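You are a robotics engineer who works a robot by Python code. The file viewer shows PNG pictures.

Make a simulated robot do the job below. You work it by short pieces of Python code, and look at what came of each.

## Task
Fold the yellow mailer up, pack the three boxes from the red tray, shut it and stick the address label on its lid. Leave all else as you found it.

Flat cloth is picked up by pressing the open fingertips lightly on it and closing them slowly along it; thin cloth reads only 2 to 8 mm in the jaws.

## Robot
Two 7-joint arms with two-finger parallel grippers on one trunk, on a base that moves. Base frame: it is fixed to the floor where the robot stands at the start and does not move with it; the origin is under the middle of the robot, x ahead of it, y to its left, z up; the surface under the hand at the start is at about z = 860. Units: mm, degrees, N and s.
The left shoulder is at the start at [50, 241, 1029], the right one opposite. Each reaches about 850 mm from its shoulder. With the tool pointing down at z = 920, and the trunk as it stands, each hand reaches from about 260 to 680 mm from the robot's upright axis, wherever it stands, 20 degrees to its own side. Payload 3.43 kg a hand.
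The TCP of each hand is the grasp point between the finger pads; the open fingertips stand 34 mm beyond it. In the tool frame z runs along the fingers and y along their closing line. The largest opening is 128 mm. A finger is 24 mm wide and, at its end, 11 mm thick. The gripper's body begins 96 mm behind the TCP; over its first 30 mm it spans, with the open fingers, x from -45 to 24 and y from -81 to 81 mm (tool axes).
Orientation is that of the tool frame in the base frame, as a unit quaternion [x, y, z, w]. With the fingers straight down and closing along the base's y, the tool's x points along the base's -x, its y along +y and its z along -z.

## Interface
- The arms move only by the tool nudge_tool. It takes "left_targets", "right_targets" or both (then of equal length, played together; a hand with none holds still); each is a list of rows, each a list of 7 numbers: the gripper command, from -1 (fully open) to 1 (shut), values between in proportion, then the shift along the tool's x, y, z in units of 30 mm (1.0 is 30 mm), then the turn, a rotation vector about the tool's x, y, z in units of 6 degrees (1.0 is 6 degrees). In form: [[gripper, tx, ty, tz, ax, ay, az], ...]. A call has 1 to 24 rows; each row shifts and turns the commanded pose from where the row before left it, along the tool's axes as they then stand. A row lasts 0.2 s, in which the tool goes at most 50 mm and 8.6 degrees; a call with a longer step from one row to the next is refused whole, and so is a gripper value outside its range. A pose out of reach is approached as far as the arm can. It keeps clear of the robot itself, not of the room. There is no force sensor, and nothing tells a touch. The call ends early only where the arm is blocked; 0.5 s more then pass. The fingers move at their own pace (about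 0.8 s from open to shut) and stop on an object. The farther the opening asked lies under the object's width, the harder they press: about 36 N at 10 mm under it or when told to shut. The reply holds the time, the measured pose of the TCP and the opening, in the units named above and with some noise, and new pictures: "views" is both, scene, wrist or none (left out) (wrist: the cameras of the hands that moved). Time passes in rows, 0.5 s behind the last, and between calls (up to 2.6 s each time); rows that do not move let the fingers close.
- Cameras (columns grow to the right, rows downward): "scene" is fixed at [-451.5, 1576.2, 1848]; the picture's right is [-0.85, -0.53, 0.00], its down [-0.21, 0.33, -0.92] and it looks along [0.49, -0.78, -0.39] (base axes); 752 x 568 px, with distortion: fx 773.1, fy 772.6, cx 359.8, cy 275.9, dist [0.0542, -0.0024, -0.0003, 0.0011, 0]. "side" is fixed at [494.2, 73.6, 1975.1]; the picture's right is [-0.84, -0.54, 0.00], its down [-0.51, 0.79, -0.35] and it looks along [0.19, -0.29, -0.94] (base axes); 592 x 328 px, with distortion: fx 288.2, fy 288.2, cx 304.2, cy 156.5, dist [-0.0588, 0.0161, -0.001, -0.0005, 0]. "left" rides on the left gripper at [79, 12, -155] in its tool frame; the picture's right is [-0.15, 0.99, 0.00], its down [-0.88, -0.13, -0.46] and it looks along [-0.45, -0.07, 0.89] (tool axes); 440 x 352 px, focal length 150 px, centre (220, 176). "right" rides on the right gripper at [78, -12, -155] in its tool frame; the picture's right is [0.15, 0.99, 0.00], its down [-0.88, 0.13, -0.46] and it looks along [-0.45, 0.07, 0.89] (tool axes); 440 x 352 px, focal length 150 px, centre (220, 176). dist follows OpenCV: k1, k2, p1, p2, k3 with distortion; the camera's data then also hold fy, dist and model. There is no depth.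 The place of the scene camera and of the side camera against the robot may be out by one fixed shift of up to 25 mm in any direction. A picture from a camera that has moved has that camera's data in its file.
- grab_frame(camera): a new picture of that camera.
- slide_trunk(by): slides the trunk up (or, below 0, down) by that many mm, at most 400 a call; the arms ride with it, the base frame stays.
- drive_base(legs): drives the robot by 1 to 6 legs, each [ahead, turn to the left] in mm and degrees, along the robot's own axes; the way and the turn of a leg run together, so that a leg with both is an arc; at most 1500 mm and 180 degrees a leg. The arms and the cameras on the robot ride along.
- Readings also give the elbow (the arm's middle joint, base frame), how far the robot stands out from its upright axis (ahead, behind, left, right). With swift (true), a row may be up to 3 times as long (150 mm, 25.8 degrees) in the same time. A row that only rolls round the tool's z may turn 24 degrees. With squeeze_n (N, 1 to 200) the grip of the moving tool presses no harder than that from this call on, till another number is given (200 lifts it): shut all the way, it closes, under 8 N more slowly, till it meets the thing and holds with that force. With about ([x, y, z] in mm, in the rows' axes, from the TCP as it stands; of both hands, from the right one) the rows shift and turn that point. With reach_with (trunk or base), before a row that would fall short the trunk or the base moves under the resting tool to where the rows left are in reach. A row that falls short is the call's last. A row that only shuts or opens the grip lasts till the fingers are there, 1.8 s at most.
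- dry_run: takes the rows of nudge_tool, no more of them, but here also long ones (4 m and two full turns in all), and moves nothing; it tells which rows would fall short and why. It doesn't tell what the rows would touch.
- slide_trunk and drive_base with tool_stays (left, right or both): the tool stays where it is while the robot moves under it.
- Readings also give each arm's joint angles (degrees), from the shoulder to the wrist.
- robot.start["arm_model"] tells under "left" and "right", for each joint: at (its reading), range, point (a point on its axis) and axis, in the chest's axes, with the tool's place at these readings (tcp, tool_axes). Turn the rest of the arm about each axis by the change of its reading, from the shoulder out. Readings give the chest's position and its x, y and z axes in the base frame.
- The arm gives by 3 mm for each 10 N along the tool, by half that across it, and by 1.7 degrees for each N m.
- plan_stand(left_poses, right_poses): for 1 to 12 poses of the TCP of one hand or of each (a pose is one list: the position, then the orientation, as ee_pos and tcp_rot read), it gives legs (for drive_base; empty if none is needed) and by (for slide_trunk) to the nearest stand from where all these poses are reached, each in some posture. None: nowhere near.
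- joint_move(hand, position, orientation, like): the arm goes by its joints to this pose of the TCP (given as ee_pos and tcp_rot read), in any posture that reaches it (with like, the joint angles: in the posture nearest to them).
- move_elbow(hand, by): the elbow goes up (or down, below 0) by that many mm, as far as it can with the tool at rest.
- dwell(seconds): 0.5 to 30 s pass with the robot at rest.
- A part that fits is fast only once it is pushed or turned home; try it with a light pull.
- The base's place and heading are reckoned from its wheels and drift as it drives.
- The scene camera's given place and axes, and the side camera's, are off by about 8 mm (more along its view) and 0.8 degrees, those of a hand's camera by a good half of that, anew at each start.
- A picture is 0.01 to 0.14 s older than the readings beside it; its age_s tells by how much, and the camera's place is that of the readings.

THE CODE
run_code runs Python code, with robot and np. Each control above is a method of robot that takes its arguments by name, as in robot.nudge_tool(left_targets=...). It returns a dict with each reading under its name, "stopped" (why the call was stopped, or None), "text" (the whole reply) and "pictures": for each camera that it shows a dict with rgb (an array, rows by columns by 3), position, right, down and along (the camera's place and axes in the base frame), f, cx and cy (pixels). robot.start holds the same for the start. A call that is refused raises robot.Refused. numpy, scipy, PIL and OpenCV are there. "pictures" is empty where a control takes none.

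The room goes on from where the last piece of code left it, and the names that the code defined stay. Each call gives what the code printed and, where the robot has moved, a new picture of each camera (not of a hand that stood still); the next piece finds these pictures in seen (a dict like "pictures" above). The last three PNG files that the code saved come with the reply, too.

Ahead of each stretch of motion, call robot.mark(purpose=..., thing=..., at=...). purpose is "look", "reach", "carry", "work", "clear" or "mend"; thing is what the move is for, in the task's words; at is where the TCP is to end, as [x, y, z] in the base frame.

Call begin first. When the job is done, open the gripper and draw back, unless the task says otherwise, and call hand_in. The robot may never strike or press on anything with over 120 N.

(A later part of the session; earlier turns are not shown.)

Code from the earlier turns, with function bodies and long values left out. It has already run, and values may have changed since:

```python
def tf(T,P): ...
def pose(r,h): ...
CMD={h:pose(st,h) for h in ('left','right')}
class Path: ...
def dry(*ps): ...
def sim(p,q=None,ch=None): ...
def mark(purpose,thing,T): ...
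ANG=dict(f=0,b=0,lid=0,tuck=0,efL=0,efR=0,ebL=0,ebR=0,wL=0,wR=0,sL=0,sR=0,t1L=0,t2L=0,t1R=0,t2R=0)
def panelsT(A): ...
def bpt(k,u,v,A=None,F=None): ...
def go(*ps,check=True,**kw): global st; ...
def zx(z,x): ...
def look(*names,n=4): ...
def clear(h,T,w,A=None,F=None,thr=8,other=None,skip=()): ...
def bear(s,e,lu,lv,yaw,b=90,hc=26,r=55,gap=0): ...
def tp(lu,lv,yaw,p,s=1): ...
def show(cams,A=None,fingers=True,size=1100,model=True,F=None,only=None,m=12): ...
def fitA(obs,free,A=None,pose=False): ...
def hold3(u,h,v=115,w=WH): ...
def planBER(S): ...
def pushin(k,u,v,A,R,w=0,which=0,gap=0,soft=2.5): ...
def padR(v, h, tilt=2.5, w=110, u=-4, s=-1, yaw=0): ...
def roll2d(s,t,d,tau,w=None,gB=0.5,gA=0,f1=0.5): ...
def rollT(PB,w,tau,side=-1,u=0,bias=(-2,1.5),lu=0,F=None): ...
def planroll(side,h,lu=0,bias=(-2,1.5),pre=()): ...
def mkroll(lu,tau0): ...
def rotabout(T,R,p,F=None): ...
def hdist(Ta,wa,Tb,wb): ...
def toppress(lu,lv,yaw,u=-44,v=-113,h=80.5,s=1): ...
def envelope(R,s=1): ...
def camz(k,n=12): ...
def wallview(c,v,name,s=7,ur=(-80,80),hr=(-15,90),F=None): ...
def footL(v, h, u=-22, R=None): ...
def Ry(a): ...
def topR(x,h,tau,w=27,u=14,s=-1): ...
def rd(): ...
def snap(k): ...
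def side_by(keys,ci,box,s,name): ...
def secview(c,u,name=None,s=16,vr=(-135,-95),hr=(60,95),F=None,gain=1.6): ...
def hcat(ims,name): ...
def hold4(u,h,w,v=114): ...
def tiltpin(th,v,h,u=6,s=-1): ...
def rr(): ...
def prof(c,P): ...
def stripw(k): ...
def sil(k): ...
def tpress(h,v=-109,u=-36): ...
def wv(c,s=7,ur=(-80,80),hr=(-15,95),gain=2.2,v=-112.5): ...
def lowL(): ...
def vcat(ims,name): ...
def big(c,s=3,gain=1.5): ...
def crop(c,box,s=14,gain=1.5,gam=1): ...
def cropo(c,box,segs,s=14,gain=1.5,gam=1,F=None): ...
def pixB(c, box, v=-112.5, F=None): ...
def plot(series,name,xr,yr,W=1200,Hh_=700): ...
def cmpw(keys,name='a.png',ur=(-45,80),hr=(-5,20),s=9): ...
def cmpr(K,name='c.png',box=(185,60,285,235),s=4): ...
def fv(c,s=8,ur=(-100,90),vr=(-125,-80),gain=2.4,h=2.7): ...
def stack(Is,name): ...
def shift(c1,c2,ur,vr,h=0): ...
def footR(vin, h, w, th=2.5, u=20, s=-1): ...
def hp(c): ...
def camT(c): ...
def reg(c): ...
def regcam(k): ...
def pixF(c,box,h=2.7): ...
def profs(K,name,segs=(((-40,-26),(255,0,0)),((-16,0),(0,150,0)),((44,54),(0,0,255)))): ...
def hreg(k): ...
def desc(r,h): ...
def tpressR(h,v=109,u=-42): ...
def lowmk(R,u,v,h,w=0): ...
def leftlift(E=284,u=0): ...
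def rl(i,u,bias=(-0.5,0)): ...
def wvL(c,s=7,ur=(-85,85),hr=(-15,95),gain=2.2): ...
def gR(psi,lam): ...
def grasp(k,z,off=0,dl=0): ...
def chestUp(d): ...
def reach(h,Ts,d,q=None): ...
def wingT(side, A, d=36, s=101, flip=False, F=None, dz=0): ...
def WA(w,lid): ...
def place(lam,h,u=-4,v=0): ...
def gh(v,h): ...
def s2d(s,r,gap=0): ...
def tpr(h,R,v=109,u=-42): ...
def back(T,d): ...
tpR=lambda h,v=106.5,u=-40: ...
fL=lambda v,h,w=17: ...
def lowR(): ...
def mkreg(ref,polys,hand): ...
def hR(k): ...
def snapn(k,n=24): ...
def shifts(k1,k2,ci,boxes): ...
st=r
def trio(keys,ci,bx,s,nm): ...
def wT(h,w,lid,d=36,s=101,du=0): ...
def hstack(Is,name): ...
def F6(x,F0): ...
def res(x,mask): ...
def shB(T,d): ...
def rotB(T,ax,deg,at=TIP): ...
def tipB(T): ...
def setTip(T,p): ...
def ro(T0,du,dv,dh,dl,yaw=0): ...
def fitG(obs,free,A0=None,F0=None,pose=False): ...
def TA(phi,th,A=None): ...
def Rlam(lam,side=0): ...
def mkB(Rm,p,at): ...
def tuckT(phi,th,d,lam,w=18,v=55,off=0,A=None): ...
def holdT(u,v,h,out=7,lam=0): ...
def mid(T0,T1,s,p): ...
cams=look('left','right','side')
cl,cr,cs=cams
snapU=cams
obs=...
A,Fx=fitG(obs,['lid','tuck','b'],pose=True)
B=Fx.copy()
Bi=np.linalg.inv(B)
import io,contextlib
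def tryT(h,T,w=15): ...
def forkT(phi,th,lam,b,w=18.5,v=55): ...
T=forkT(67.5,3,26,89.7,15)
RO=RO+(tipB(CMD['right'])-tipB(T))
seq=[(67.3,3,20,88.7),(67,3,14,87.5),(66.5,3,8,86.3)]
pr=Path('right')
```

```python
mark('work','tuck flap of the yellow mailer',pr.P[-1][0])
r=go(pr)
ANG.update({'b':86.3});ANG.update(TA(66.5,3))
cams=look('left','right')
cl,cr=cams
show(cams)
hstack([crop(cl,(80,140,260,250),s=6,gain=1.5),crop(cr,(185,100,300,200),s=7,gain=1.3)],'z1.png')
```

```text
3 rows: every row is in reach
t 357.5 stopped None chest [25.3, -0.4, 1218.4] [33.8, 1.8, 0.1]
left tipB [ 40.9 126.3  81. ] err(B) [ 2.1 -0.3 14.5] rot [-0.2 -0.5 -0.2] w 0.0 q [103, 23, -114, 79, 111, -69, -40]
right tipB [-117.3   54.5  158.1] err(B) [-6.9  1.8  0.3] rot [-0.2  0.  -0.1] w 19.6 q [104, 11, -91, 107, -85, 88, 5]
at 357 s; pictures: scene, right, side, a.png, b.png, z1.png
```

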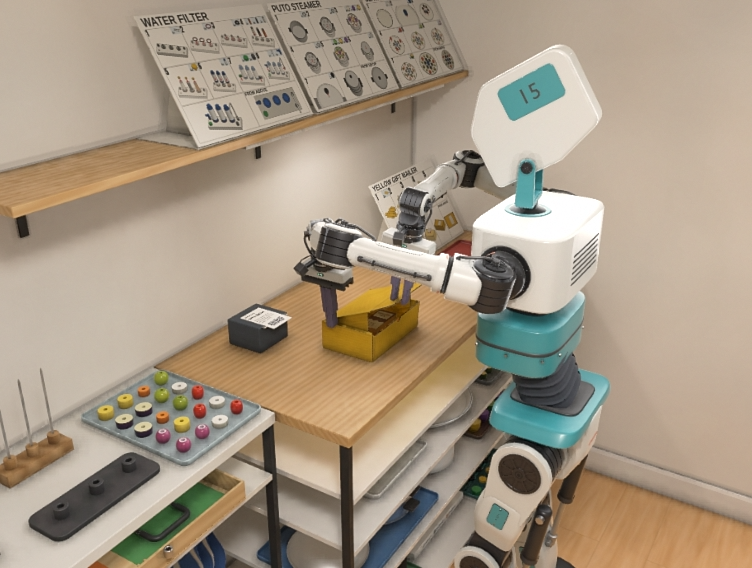

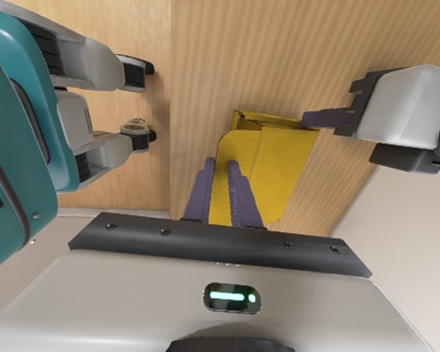

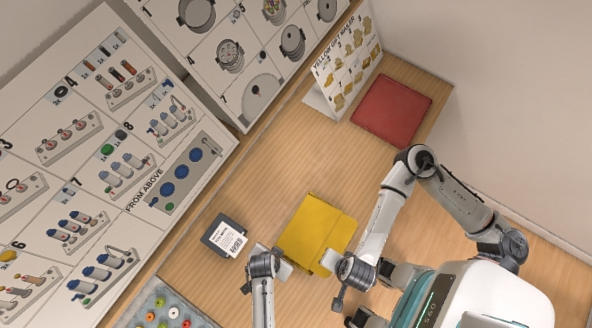

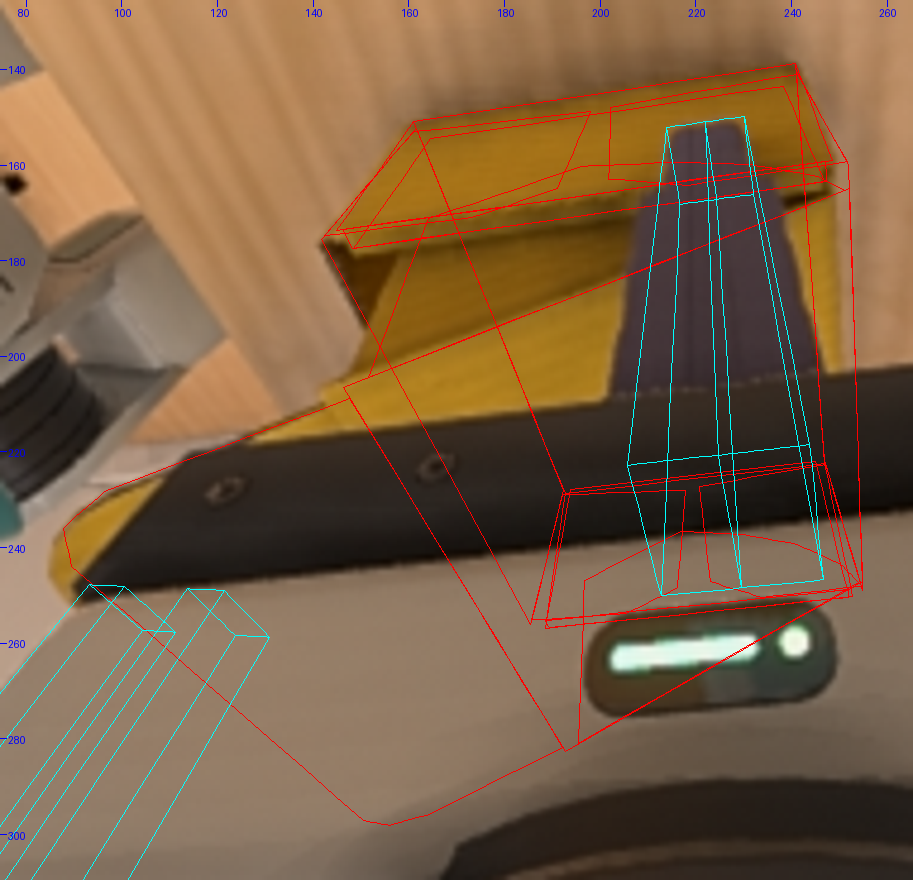

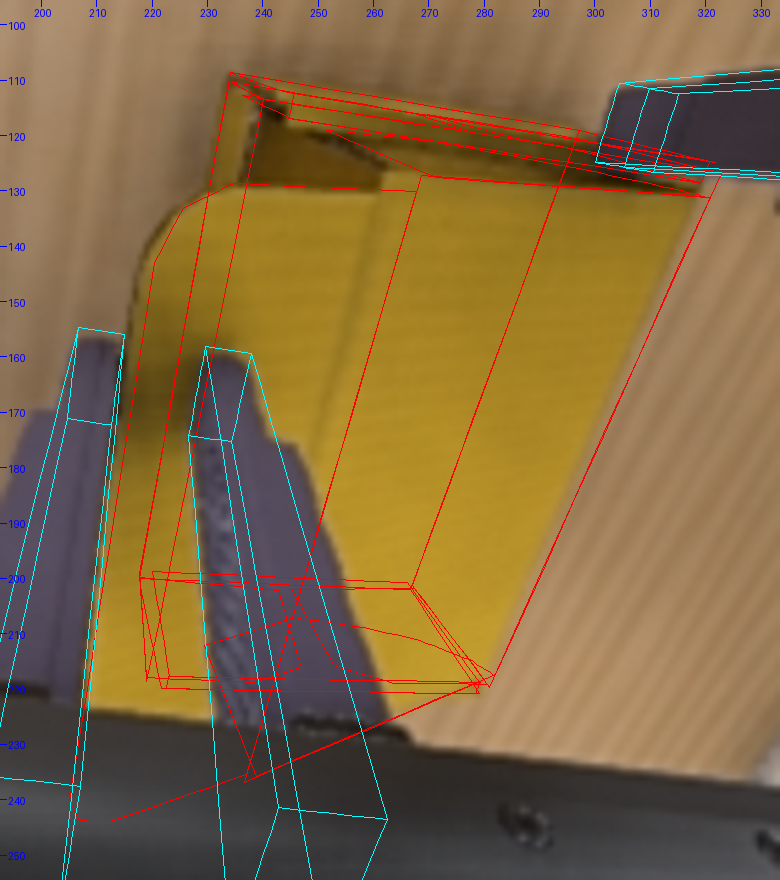

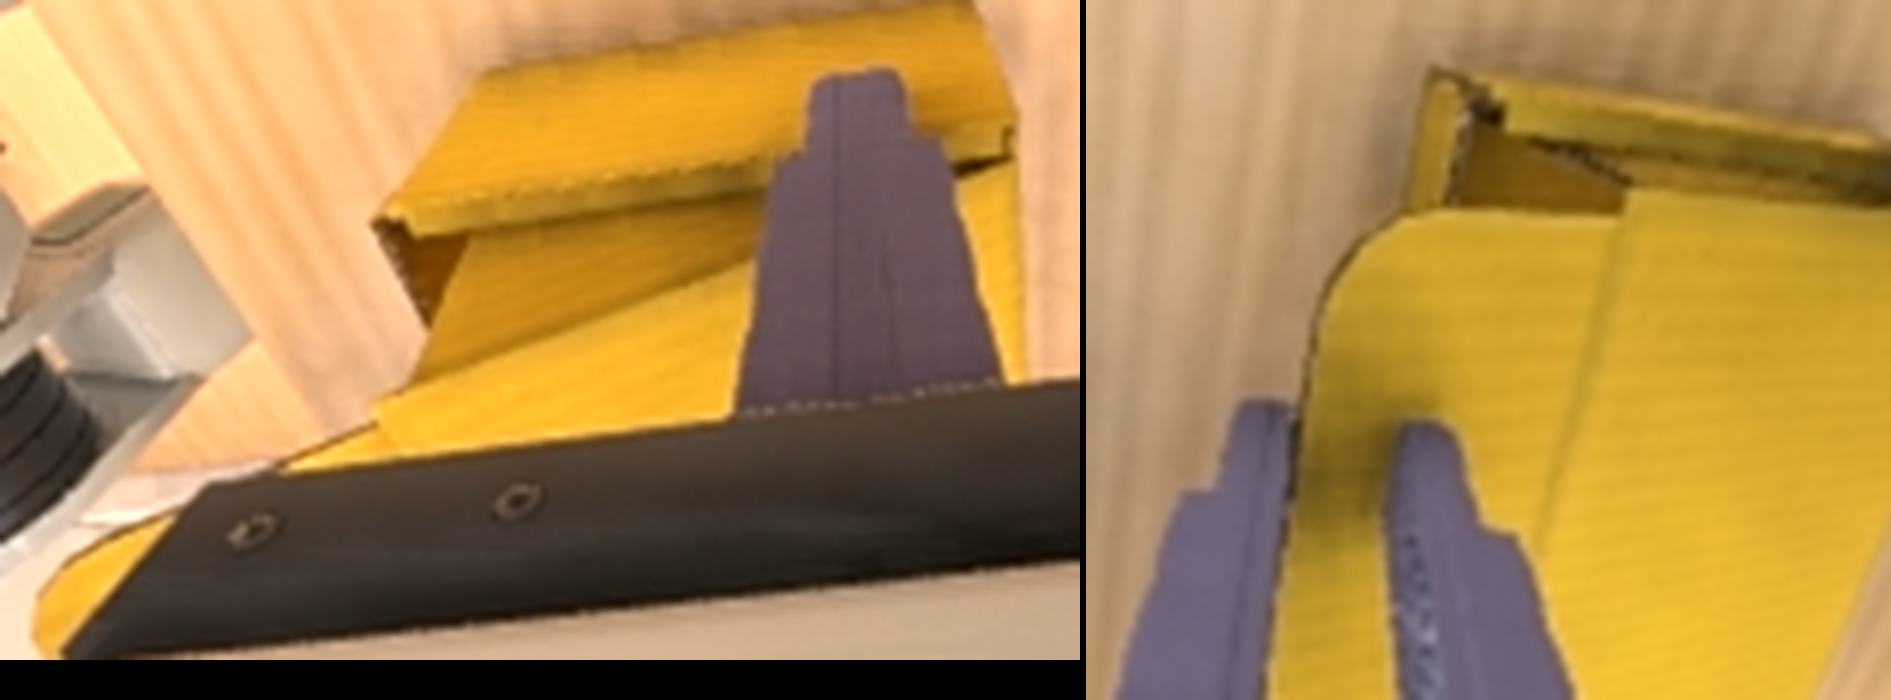

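```python
snapV=cams
c0,c1=snapU[0],cl
hstack([crop(c0,(82,195,160,252),s=11,gain=1.3),crop(c1,(82,195,160,252),s=11,gain=1.3)],'z1.png')
A=dict(ANG);A['b']=89.7;A=TA(67.5,1,A)
obs=[(cl,'lid',(302,109),(141.7,206.5)),(cr,'lid',(302,109),(262.3,126.5)),(cl,'lid',(153.3,109),(249,166)),(cr,'lid',(153.3,109),(319,130.5)),
     (cl,'tuck',(370,98),(85.5,239)),(cr,'tuck',(370,98),(221.5,135))]
A,_=fitG(obs,['lid','tuck','b'],A0=A)
show(cams,A)
```

```text
{'lid': 68.0, 'tuck': -3.1, 'b': 89.9} [ 0.6 -1.3  1.3 -0.3 -0.1 -0.6 -0.1  0.3 -2.5 -1.   1.  -1.9]
at 357 s; pictures: z1.png, a.png, b.png
```

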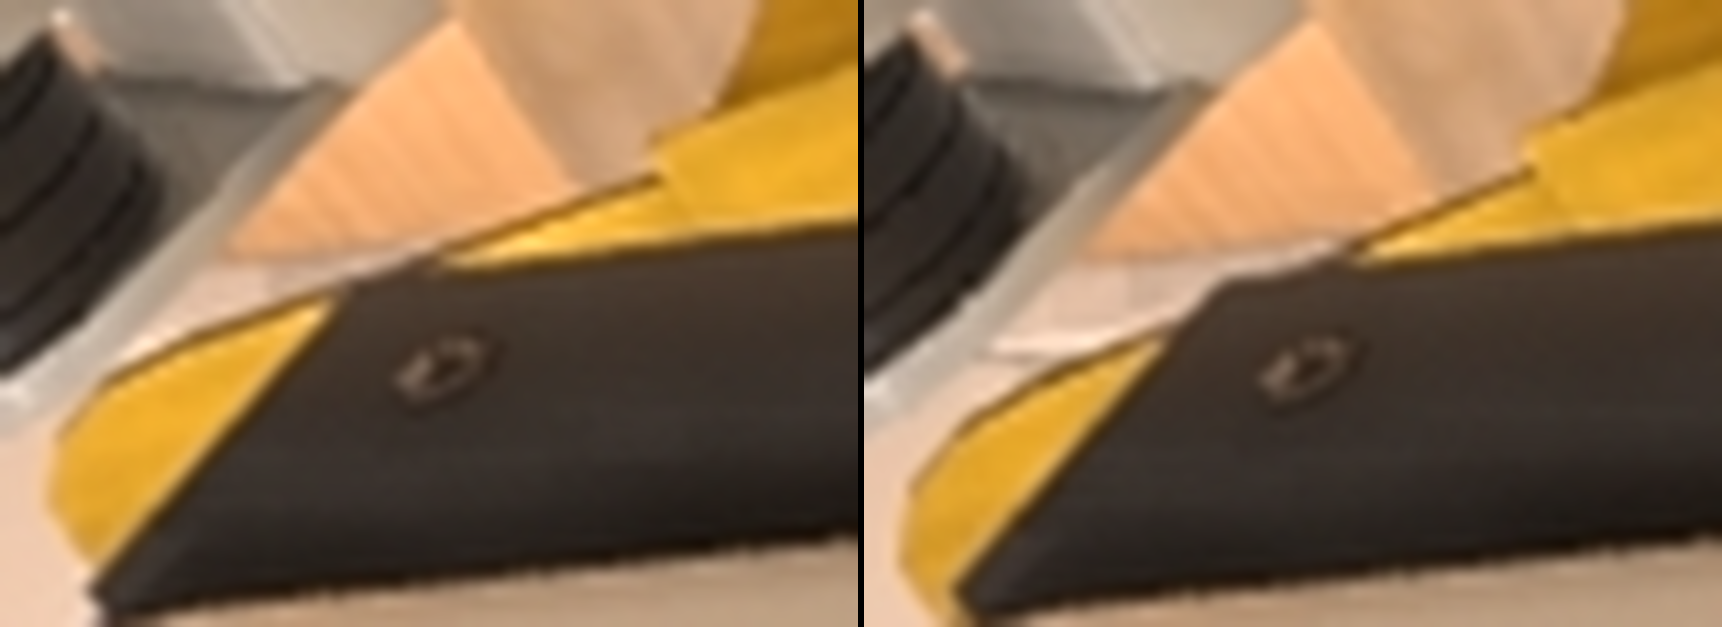

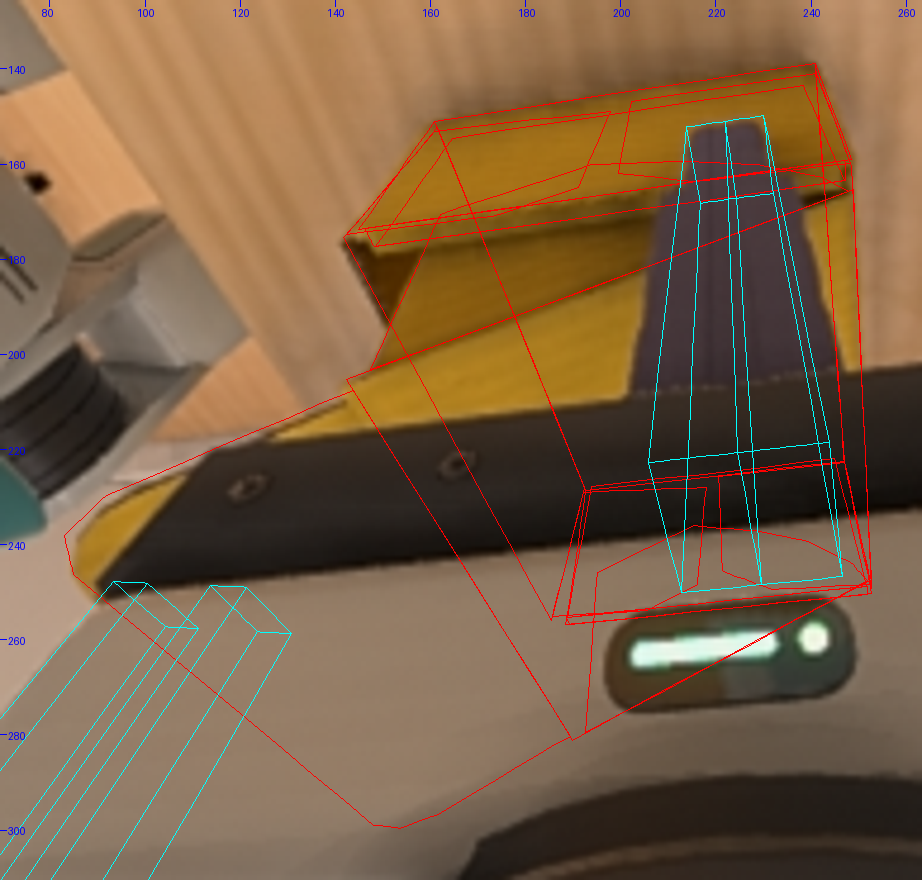

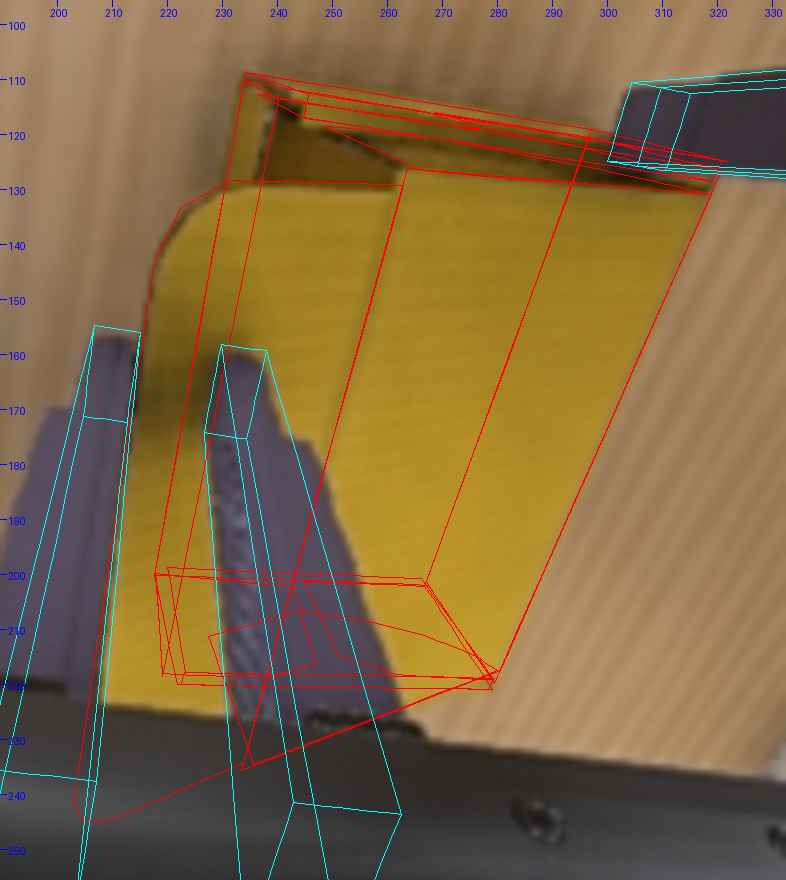

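```python
ANG.update(A)
Oh=tf(Bi,bpt('lid',153.3,0,A=ANG,F=B)).ravel();print(Oh)
DIP=10
Q=tf(Bi,tf(CMD['right'],np.array([0,-18.5/2,34-DIP]))).ravel();print(Q)
rho0=np.hypot(Q[0]-Oh[0],Q[2]-Oh[2]);gam0=np.degrees(np.arctan2(Oh[0]-Q[0],Q[2]-Oh[2]));print(rho0,gam0)
def pinT(rho,gam,lam,w,v=None):
    g=np.radians(gam);p=np.array([Oh[0]-rho*np.sin(g),Q[1] if v is None else v,Oh[2]+rho*np.cos(g)])
    return mkB(Rlam(lam),p,(0,-w/2,34-DIP))
pr=Path('right')
for dg,lam,w in [(0.7,11,22),(1.4,13.5,25.4),(2.1,15.5,28.7),(2.8,17,32)]:
    pr.to(pinT(rho0,gam0+dg,lam,w),w,n=1);print(np.round(tipB(pr.P[-1][0]),1))
mark('work','tuck flap of the yellow mailer',pr.P[-1][0])
r=go(pr)
ANG.update(TA(63,20))
cams=look('left','right')
cl,cr=cams
show(cams)
hstack([crop(cl,(80,140,260,250),s=6,gain=1.5),crop(cr,(185,100,300,200),s=7,gain=1.3)],'z1.png')
```

```text
[76.16 -0.   78.3 ]
[-121.09   52.69  166.4 ]
216.02875783322023 65.93269256589208
[-109.4   52.7  156.3]
[-108.5   52.7  154.8]
[-107.7   52.7  153.3]
[-106.9   52.7  151.8]
4 rows: every row is in reach
t 359.2 stopped None chest [25.1, 0.1, 1216.2] [33.8, 1.8, 0.1]
left tipB [ 40.9 126.2  81. ] err(B) [ 2.1 -0.4 14.5] rot [-0.2 -0.5 -0.1] w 0.0 q [104, 23, -114, 79, 111, -69, -40]
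right tipB [-108.2   54.4  149.1] err(B) [-1.4  1.7 -2.8] rot [-0.2 -0.1 -0.1] w 32.4 q [106, 10, -95, 113, -93, 86, 13]
at 359 s; pictures: scene, right, side, a.png, b.png, z1.png
```

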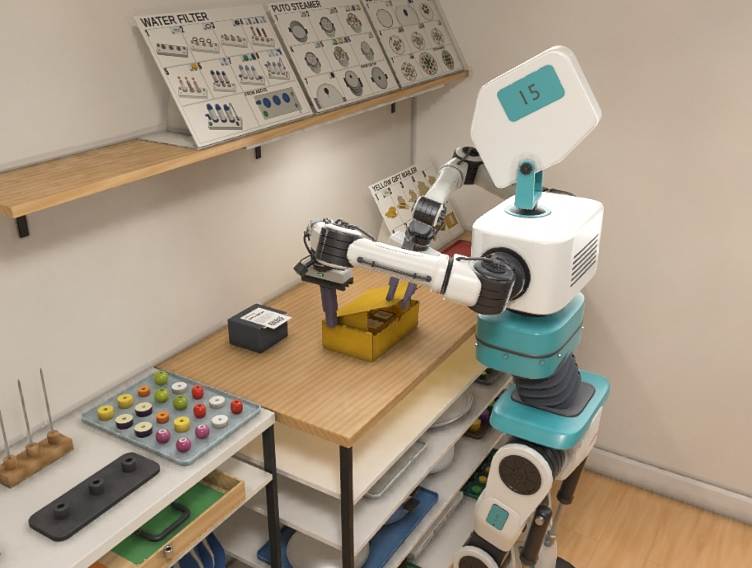

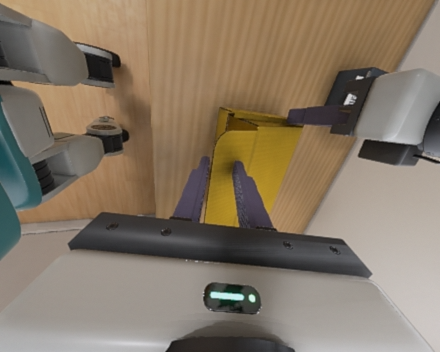

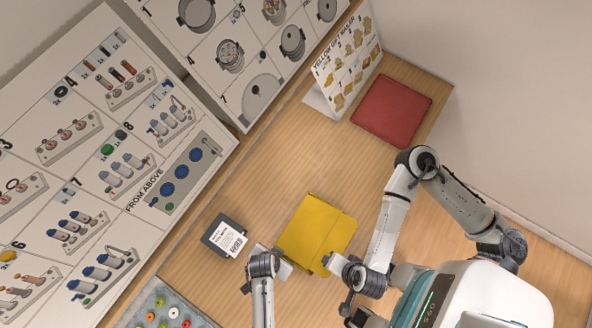

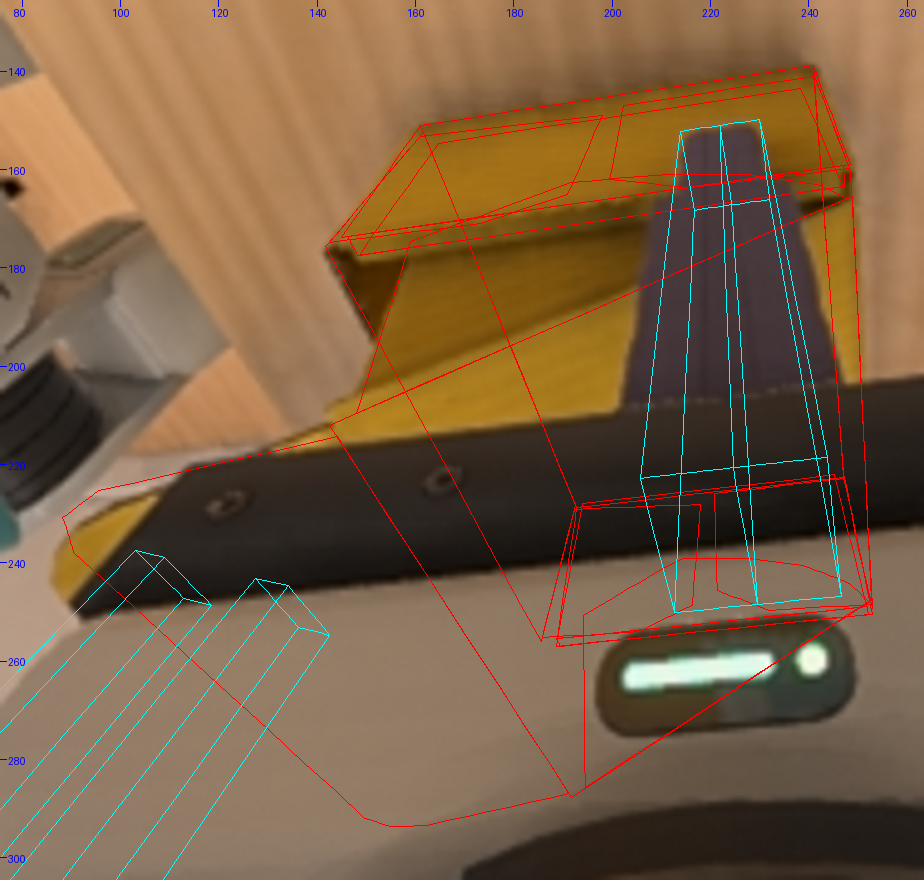

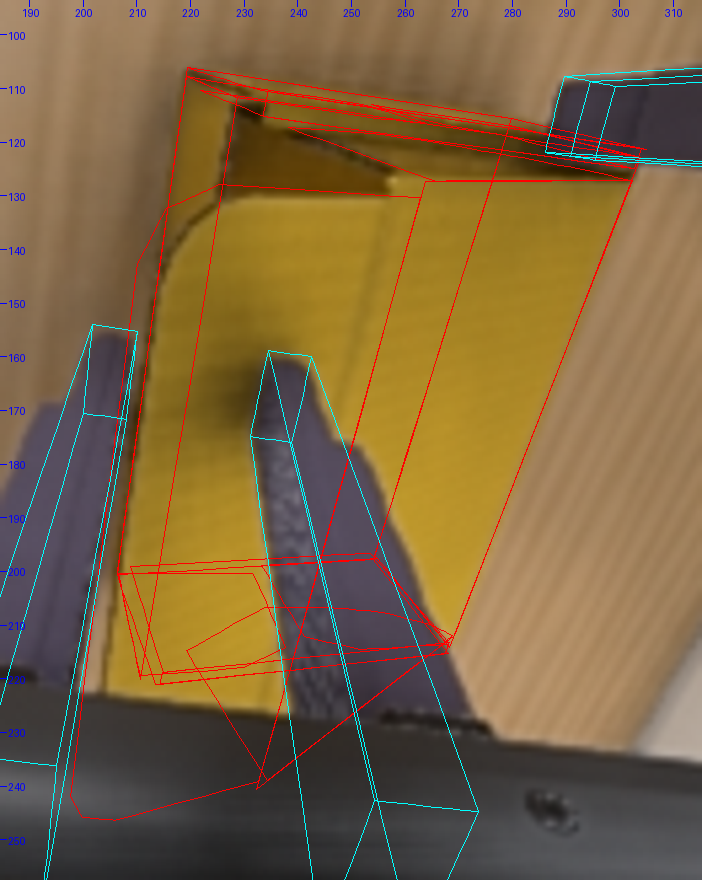

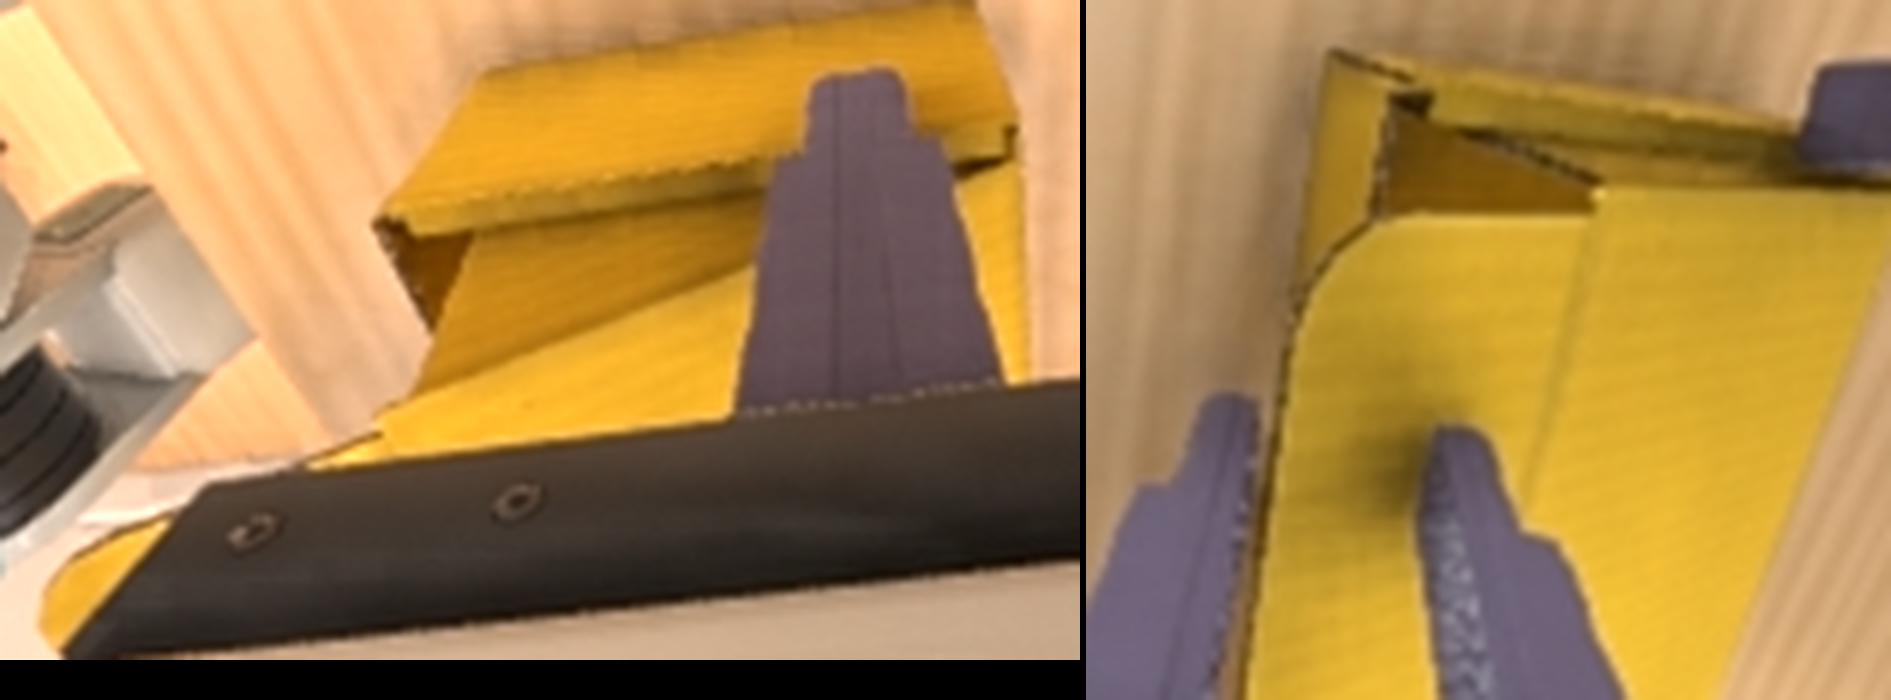

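```python
A=TA(66,1)
obs=[(cl,'lid',(302,109),(142.5,208.5)),(cr,'lid',(302,109),(257.5,126.5)),(cl,'lid',(153.3,109),(249,166)),(cr,'lid',(153.3,109),(302,127)),
     (cl,'tuck',(370,98),(86.5,239)),(cr,'tuck',(370,98),(218,135.5))]
A,_=fitG(obs,['lid','tuck'],A0=A)
ANG.update(A)
RO=np.array([1.3,-2.3,2.6])
Tn=pose(st,'right');pe=tf(Bi,tf(Tn,np.array([0,16.2,34.]))).ravel()
Pt=panelsT(ANG)['tuck'];print('rear pad edge in tuck frame',np.round(tf(np.linalg.inv(Pt),pe).ravel(),1))
seq=[(70,1,43,18,28),(75,2,49,20,24),(80,2,49.5,24,24),(85,3,50,28,24),(89,6,50.5,31,24),(89,13,50.5,35,24),(88,22,50.5,40,24)]
pr=Path('right')
for ph,th,d,lam,w in seq:
    T=tuckT(ph,th,d,lam,w=w);pr.to(T,w,n=1);print(np.round(tipB(T),1),clear('right',T,w,TA(ph,th),thr=10,skip=('tuck',)))
print(len(pr.P));sim(pr);dry(pr)
```

```text
{'lid': 66.2, 'tuck': 2.7} [-0.3 -0.9  1.2 -0.6 -0.1 -0.6  0.4  0.1 -3.4 -1.2  0.  -1. ]
rear pad edge in tuck frame [338.2  54.4  -1.4]
[-115.8   52.7  142.8] []
[-124.9   52.7  127.8] []
[-128.8   52.7  110.2] []
[-131.2   52.7   91.5] []
[-131.9   52.7   74.4] []
[-130.8   52.7   67.6] []
[-128.3   52.7   62.5] []
7
[(28, 0), (25, 0), (22, 0), (19, 0), (18, 0), (17, 0), (17, 0)] [ 104.   -6. -116.  127. -124.   88.   49.]
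7 rows: every row is in reach
at 359 s; pictures: scene, side
```

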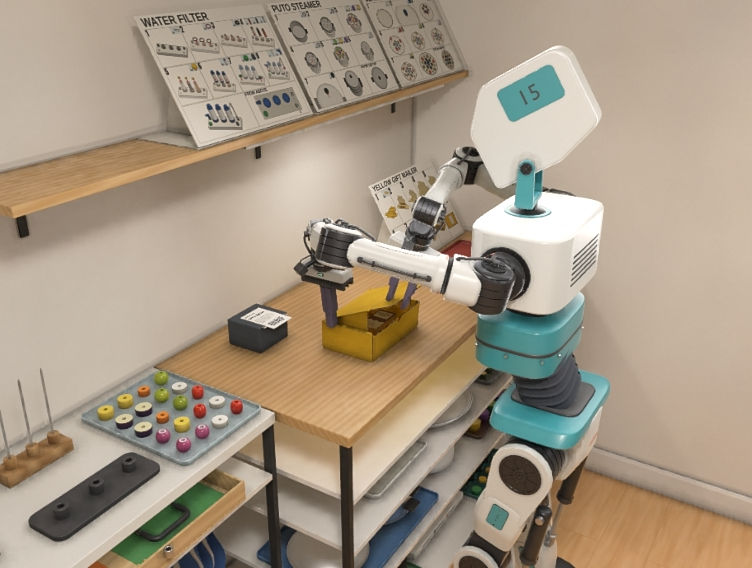

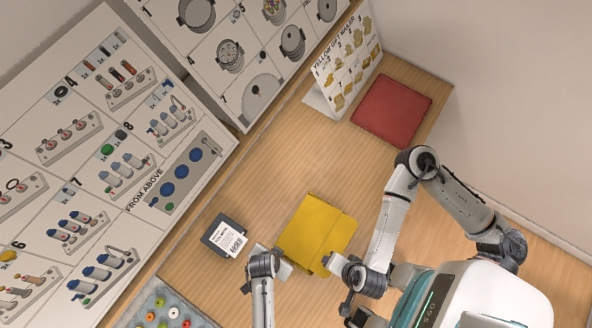

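```python
mark('work','tuck flap of the yellow mailer',pr.P[-1][0])
r=go(pr)
ANG.update(TA(88,22))
cams=look('left','right','side')
cl,cr,cs=cams
show(cams[:2])
hstack([crop(cl,(70,130,260,250),s=5,gain=1.5),crop(cr,(185,100,320,230),s=6,gain=1.3)],'z1.png')
```

```text
7 rows: every row is in reach
t 361.1 stopped None chest [24.7, -0.0, 1216.3] [33.8, 1.8, 0.1]
left tipB [ 41.  126.1  80.9] err(B) [ 2.1 -0.5 14.4] rot [-0.2 -0.5 -0.2] w 0.0 q [104, 23, -114, 79, 111, -69, -40]
right tipB [-131.7   53.7   62.6] err(B) [-3.8  1.  -0.2] rot [-0.9  0.  -0.2] w 24.9 q [100, -6, -115, 127, -127, 93, 48]
at 361 s; pictures: scene, right, side, a.png, b.png, z1.png
```

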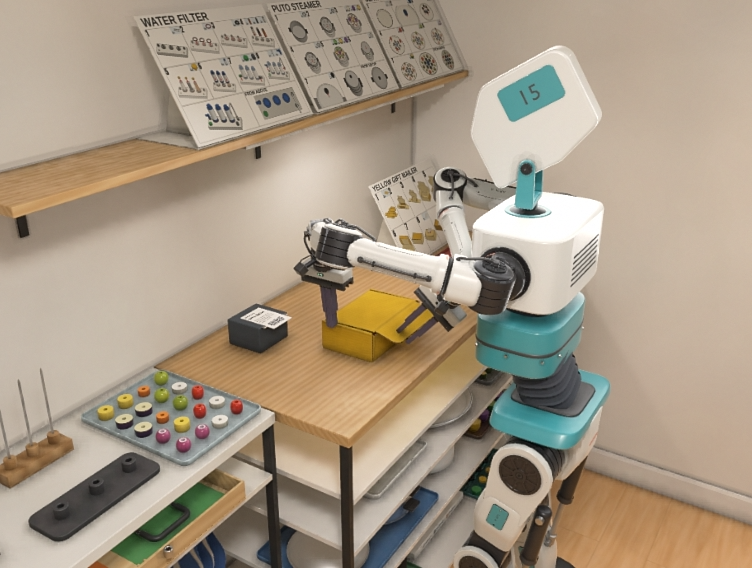

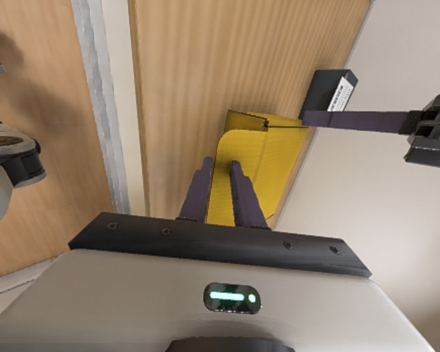

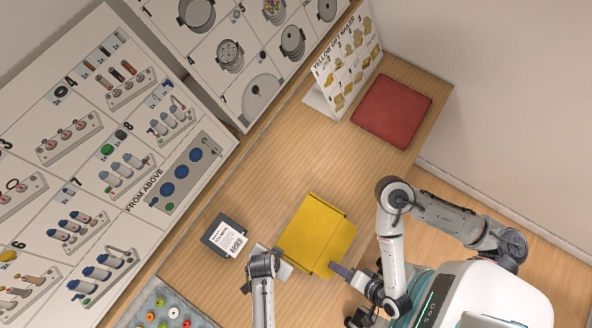

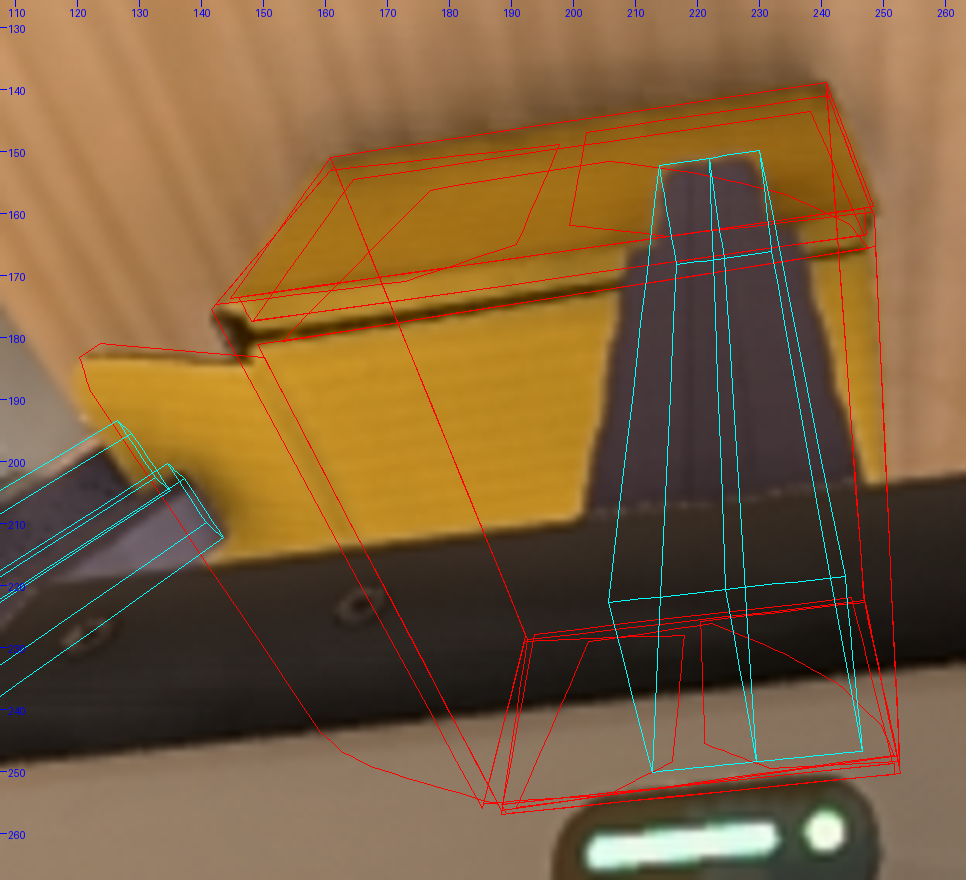

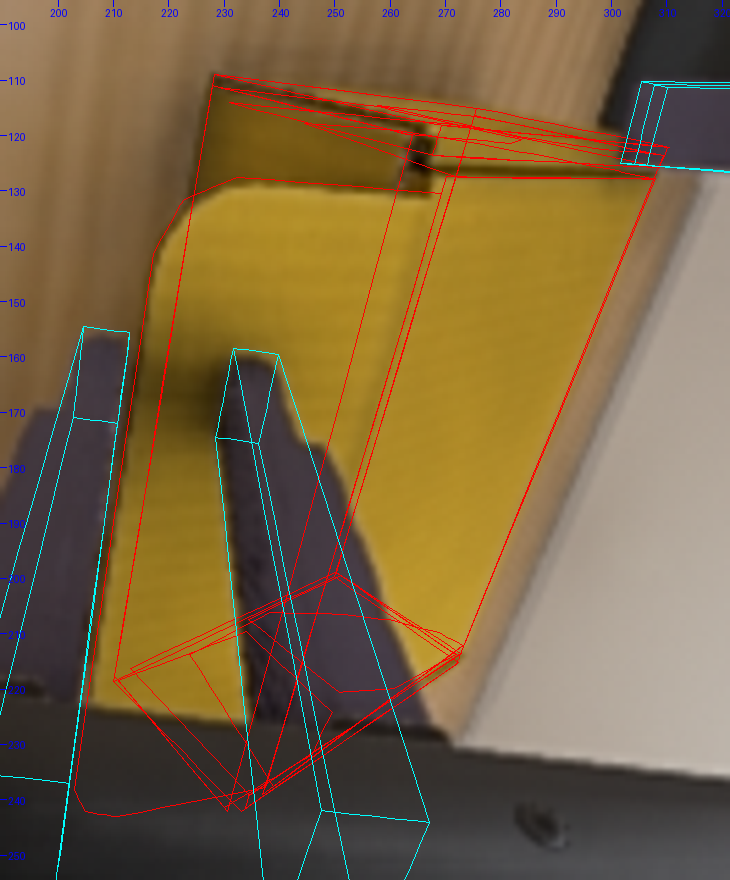

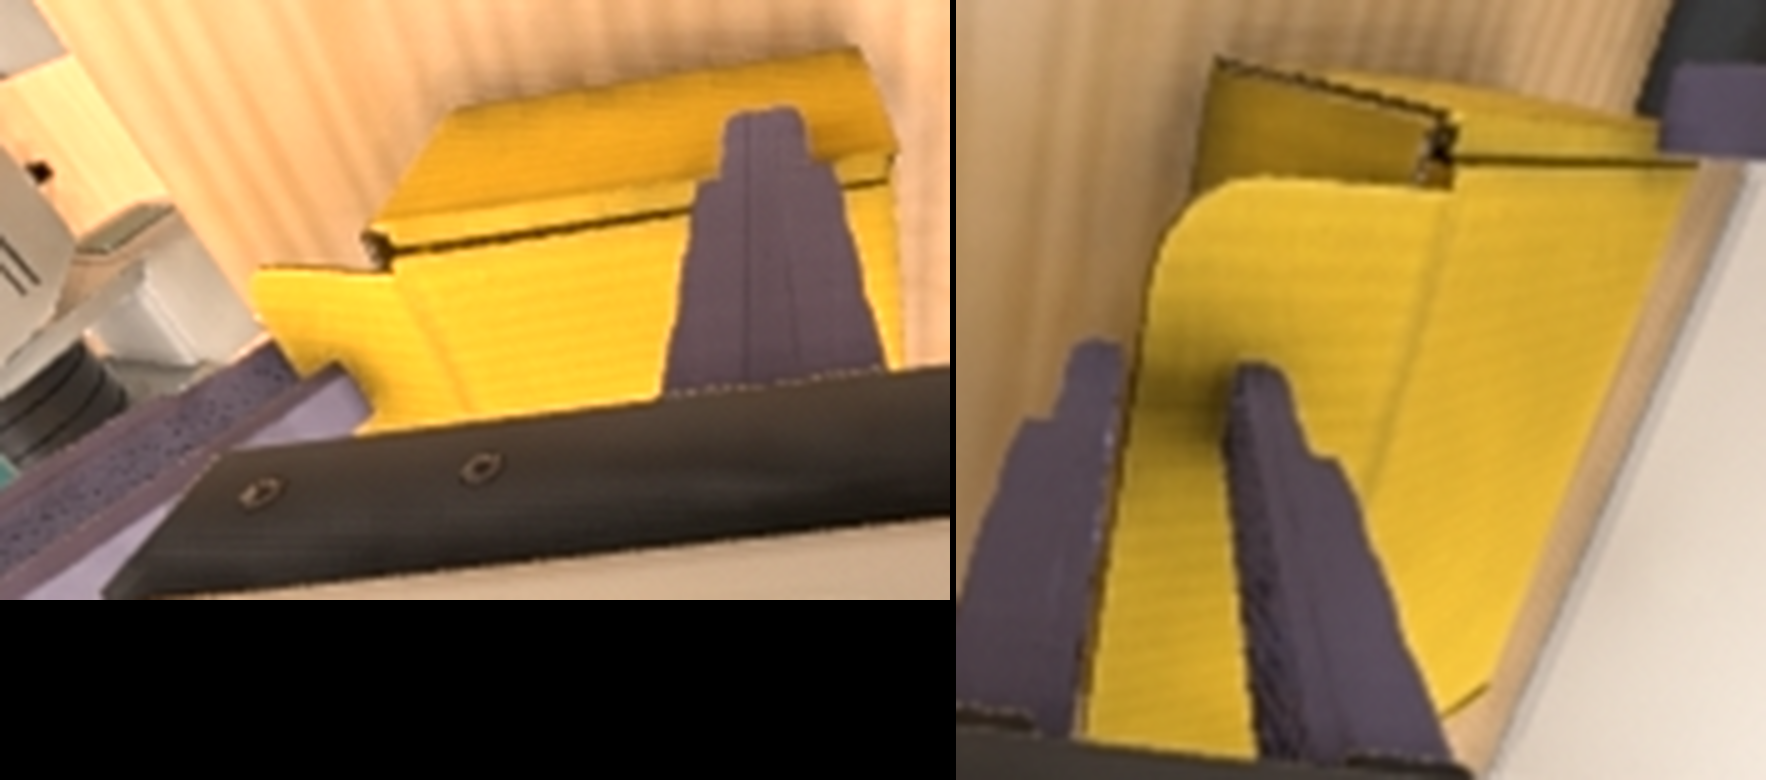

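```python
def ff(T,fy,fz):
    T=T.copy();T[:3,3]+=T[:3,1]*fy+T[:3,2]*fz;return T
b0=ANG['b']
seq=[(87.7,24,42,0,1.0),(87.3,27,43.5,0.8,2.0),(84,30,44.5,2.5,3),(79,35,45.5,2.3,3),(72,42,46.5,2,3),(64,50.5,47.5,1.7,2.8),(55,60,48.5,1.4,2.7),(48,68,49,1.2,2.7)]
pr=Path('right')
for i,(ph,th,lam,fy,fz) in enumerate(seq):
    T=forkT(ph,th,lam,b0,w=24)
    if i==0: T=ff(T,-1.2,0)
    T=ff(T,fy,fz);pr.to(T,24,n=1);print(np.round(tipB(T),1),round(lam-(ph+th-90),1),clear('right',T,24,TA(ph,th),thr=10,skip=('tuck',)),round(hdist(CMD['left'],0,T,24)))
pl=Path('left').to(shB(CMD['left'],(0,0,-3)),0,n=1).wait(len(pr.P)-1)
print(len(pr.P));sim(pr);dry(pl,pr)
```

```text
[-125.9   52.7   60.7] 20.3 [] 140
[-122.8   52.7   60.1] 19.2 [] 140
[-120.    52.7   69.3] 20.5 [] 137
[-118.    52.7   81.9] 21.5 [] 129
[-113.4   52.7   99.3] 22.5 [] 117
[-105.6   52.7  118. ] 23.0 [] 103
[-93.6  52.7 137.5] 23.5 [] 85
[-82.1  52.7 150.7] 23 [] 73
8
[(17, 0), (16, 0), (16, 0), (16, 0), (15, 0), (15, 0), (15, 0), (16, 0)] [ 117.   -3. -111.  128. -120.   89.   45.]
8 rows: every row is in reach
at 361 s; pictures: scene, side
```

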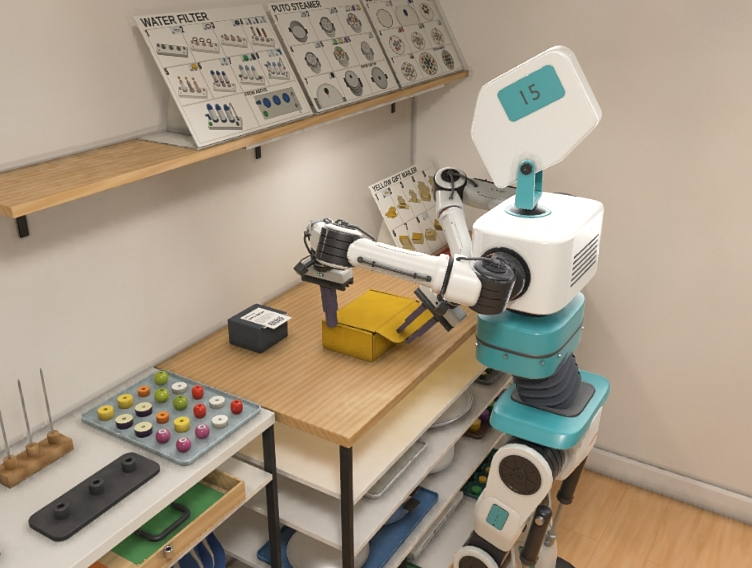

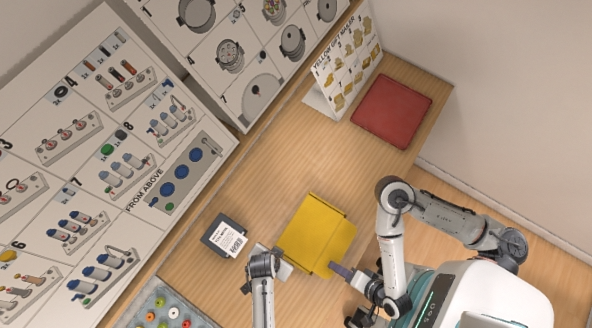

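```python
mark('work','tuck flap of the yellow mailer',pr.P[-1][0])
r=go(pl,pr)
ANG.update(TA(48,68))
cams=look('left','right','side')
cl,cr,cs=cams
show(cams[:2])
hstack([crop(cl,(70,130,260,250),s=5,gain=1.5),crop(cr,(185,100,320,230),s=6,gain=1.3)],'z1.png')
```

```text
8 rows: every row is in reach
t 363.2 stopped None chest [25.9, -0.2, 1219.7] [33.8, 1.8, 0.1]
left tipB [ 41.2 126.   80.8] err(B) [ 2.3 -0.6 17.3] rot [-0.2 -0.5 -0.2] w 0.0 q [103, 23, -114, 79, 111, -69, -40]
right tipB [-82.6  55.6 146.5] err(B) [-0.6  2.8 -4.3] rot [-0.1  0.1 -0.4] w 23.6 q [110, -1, -109, 128, -124, 95, 42]
at 363 s; pictures: scene, right, side, a.png, b.png, z1.png
```

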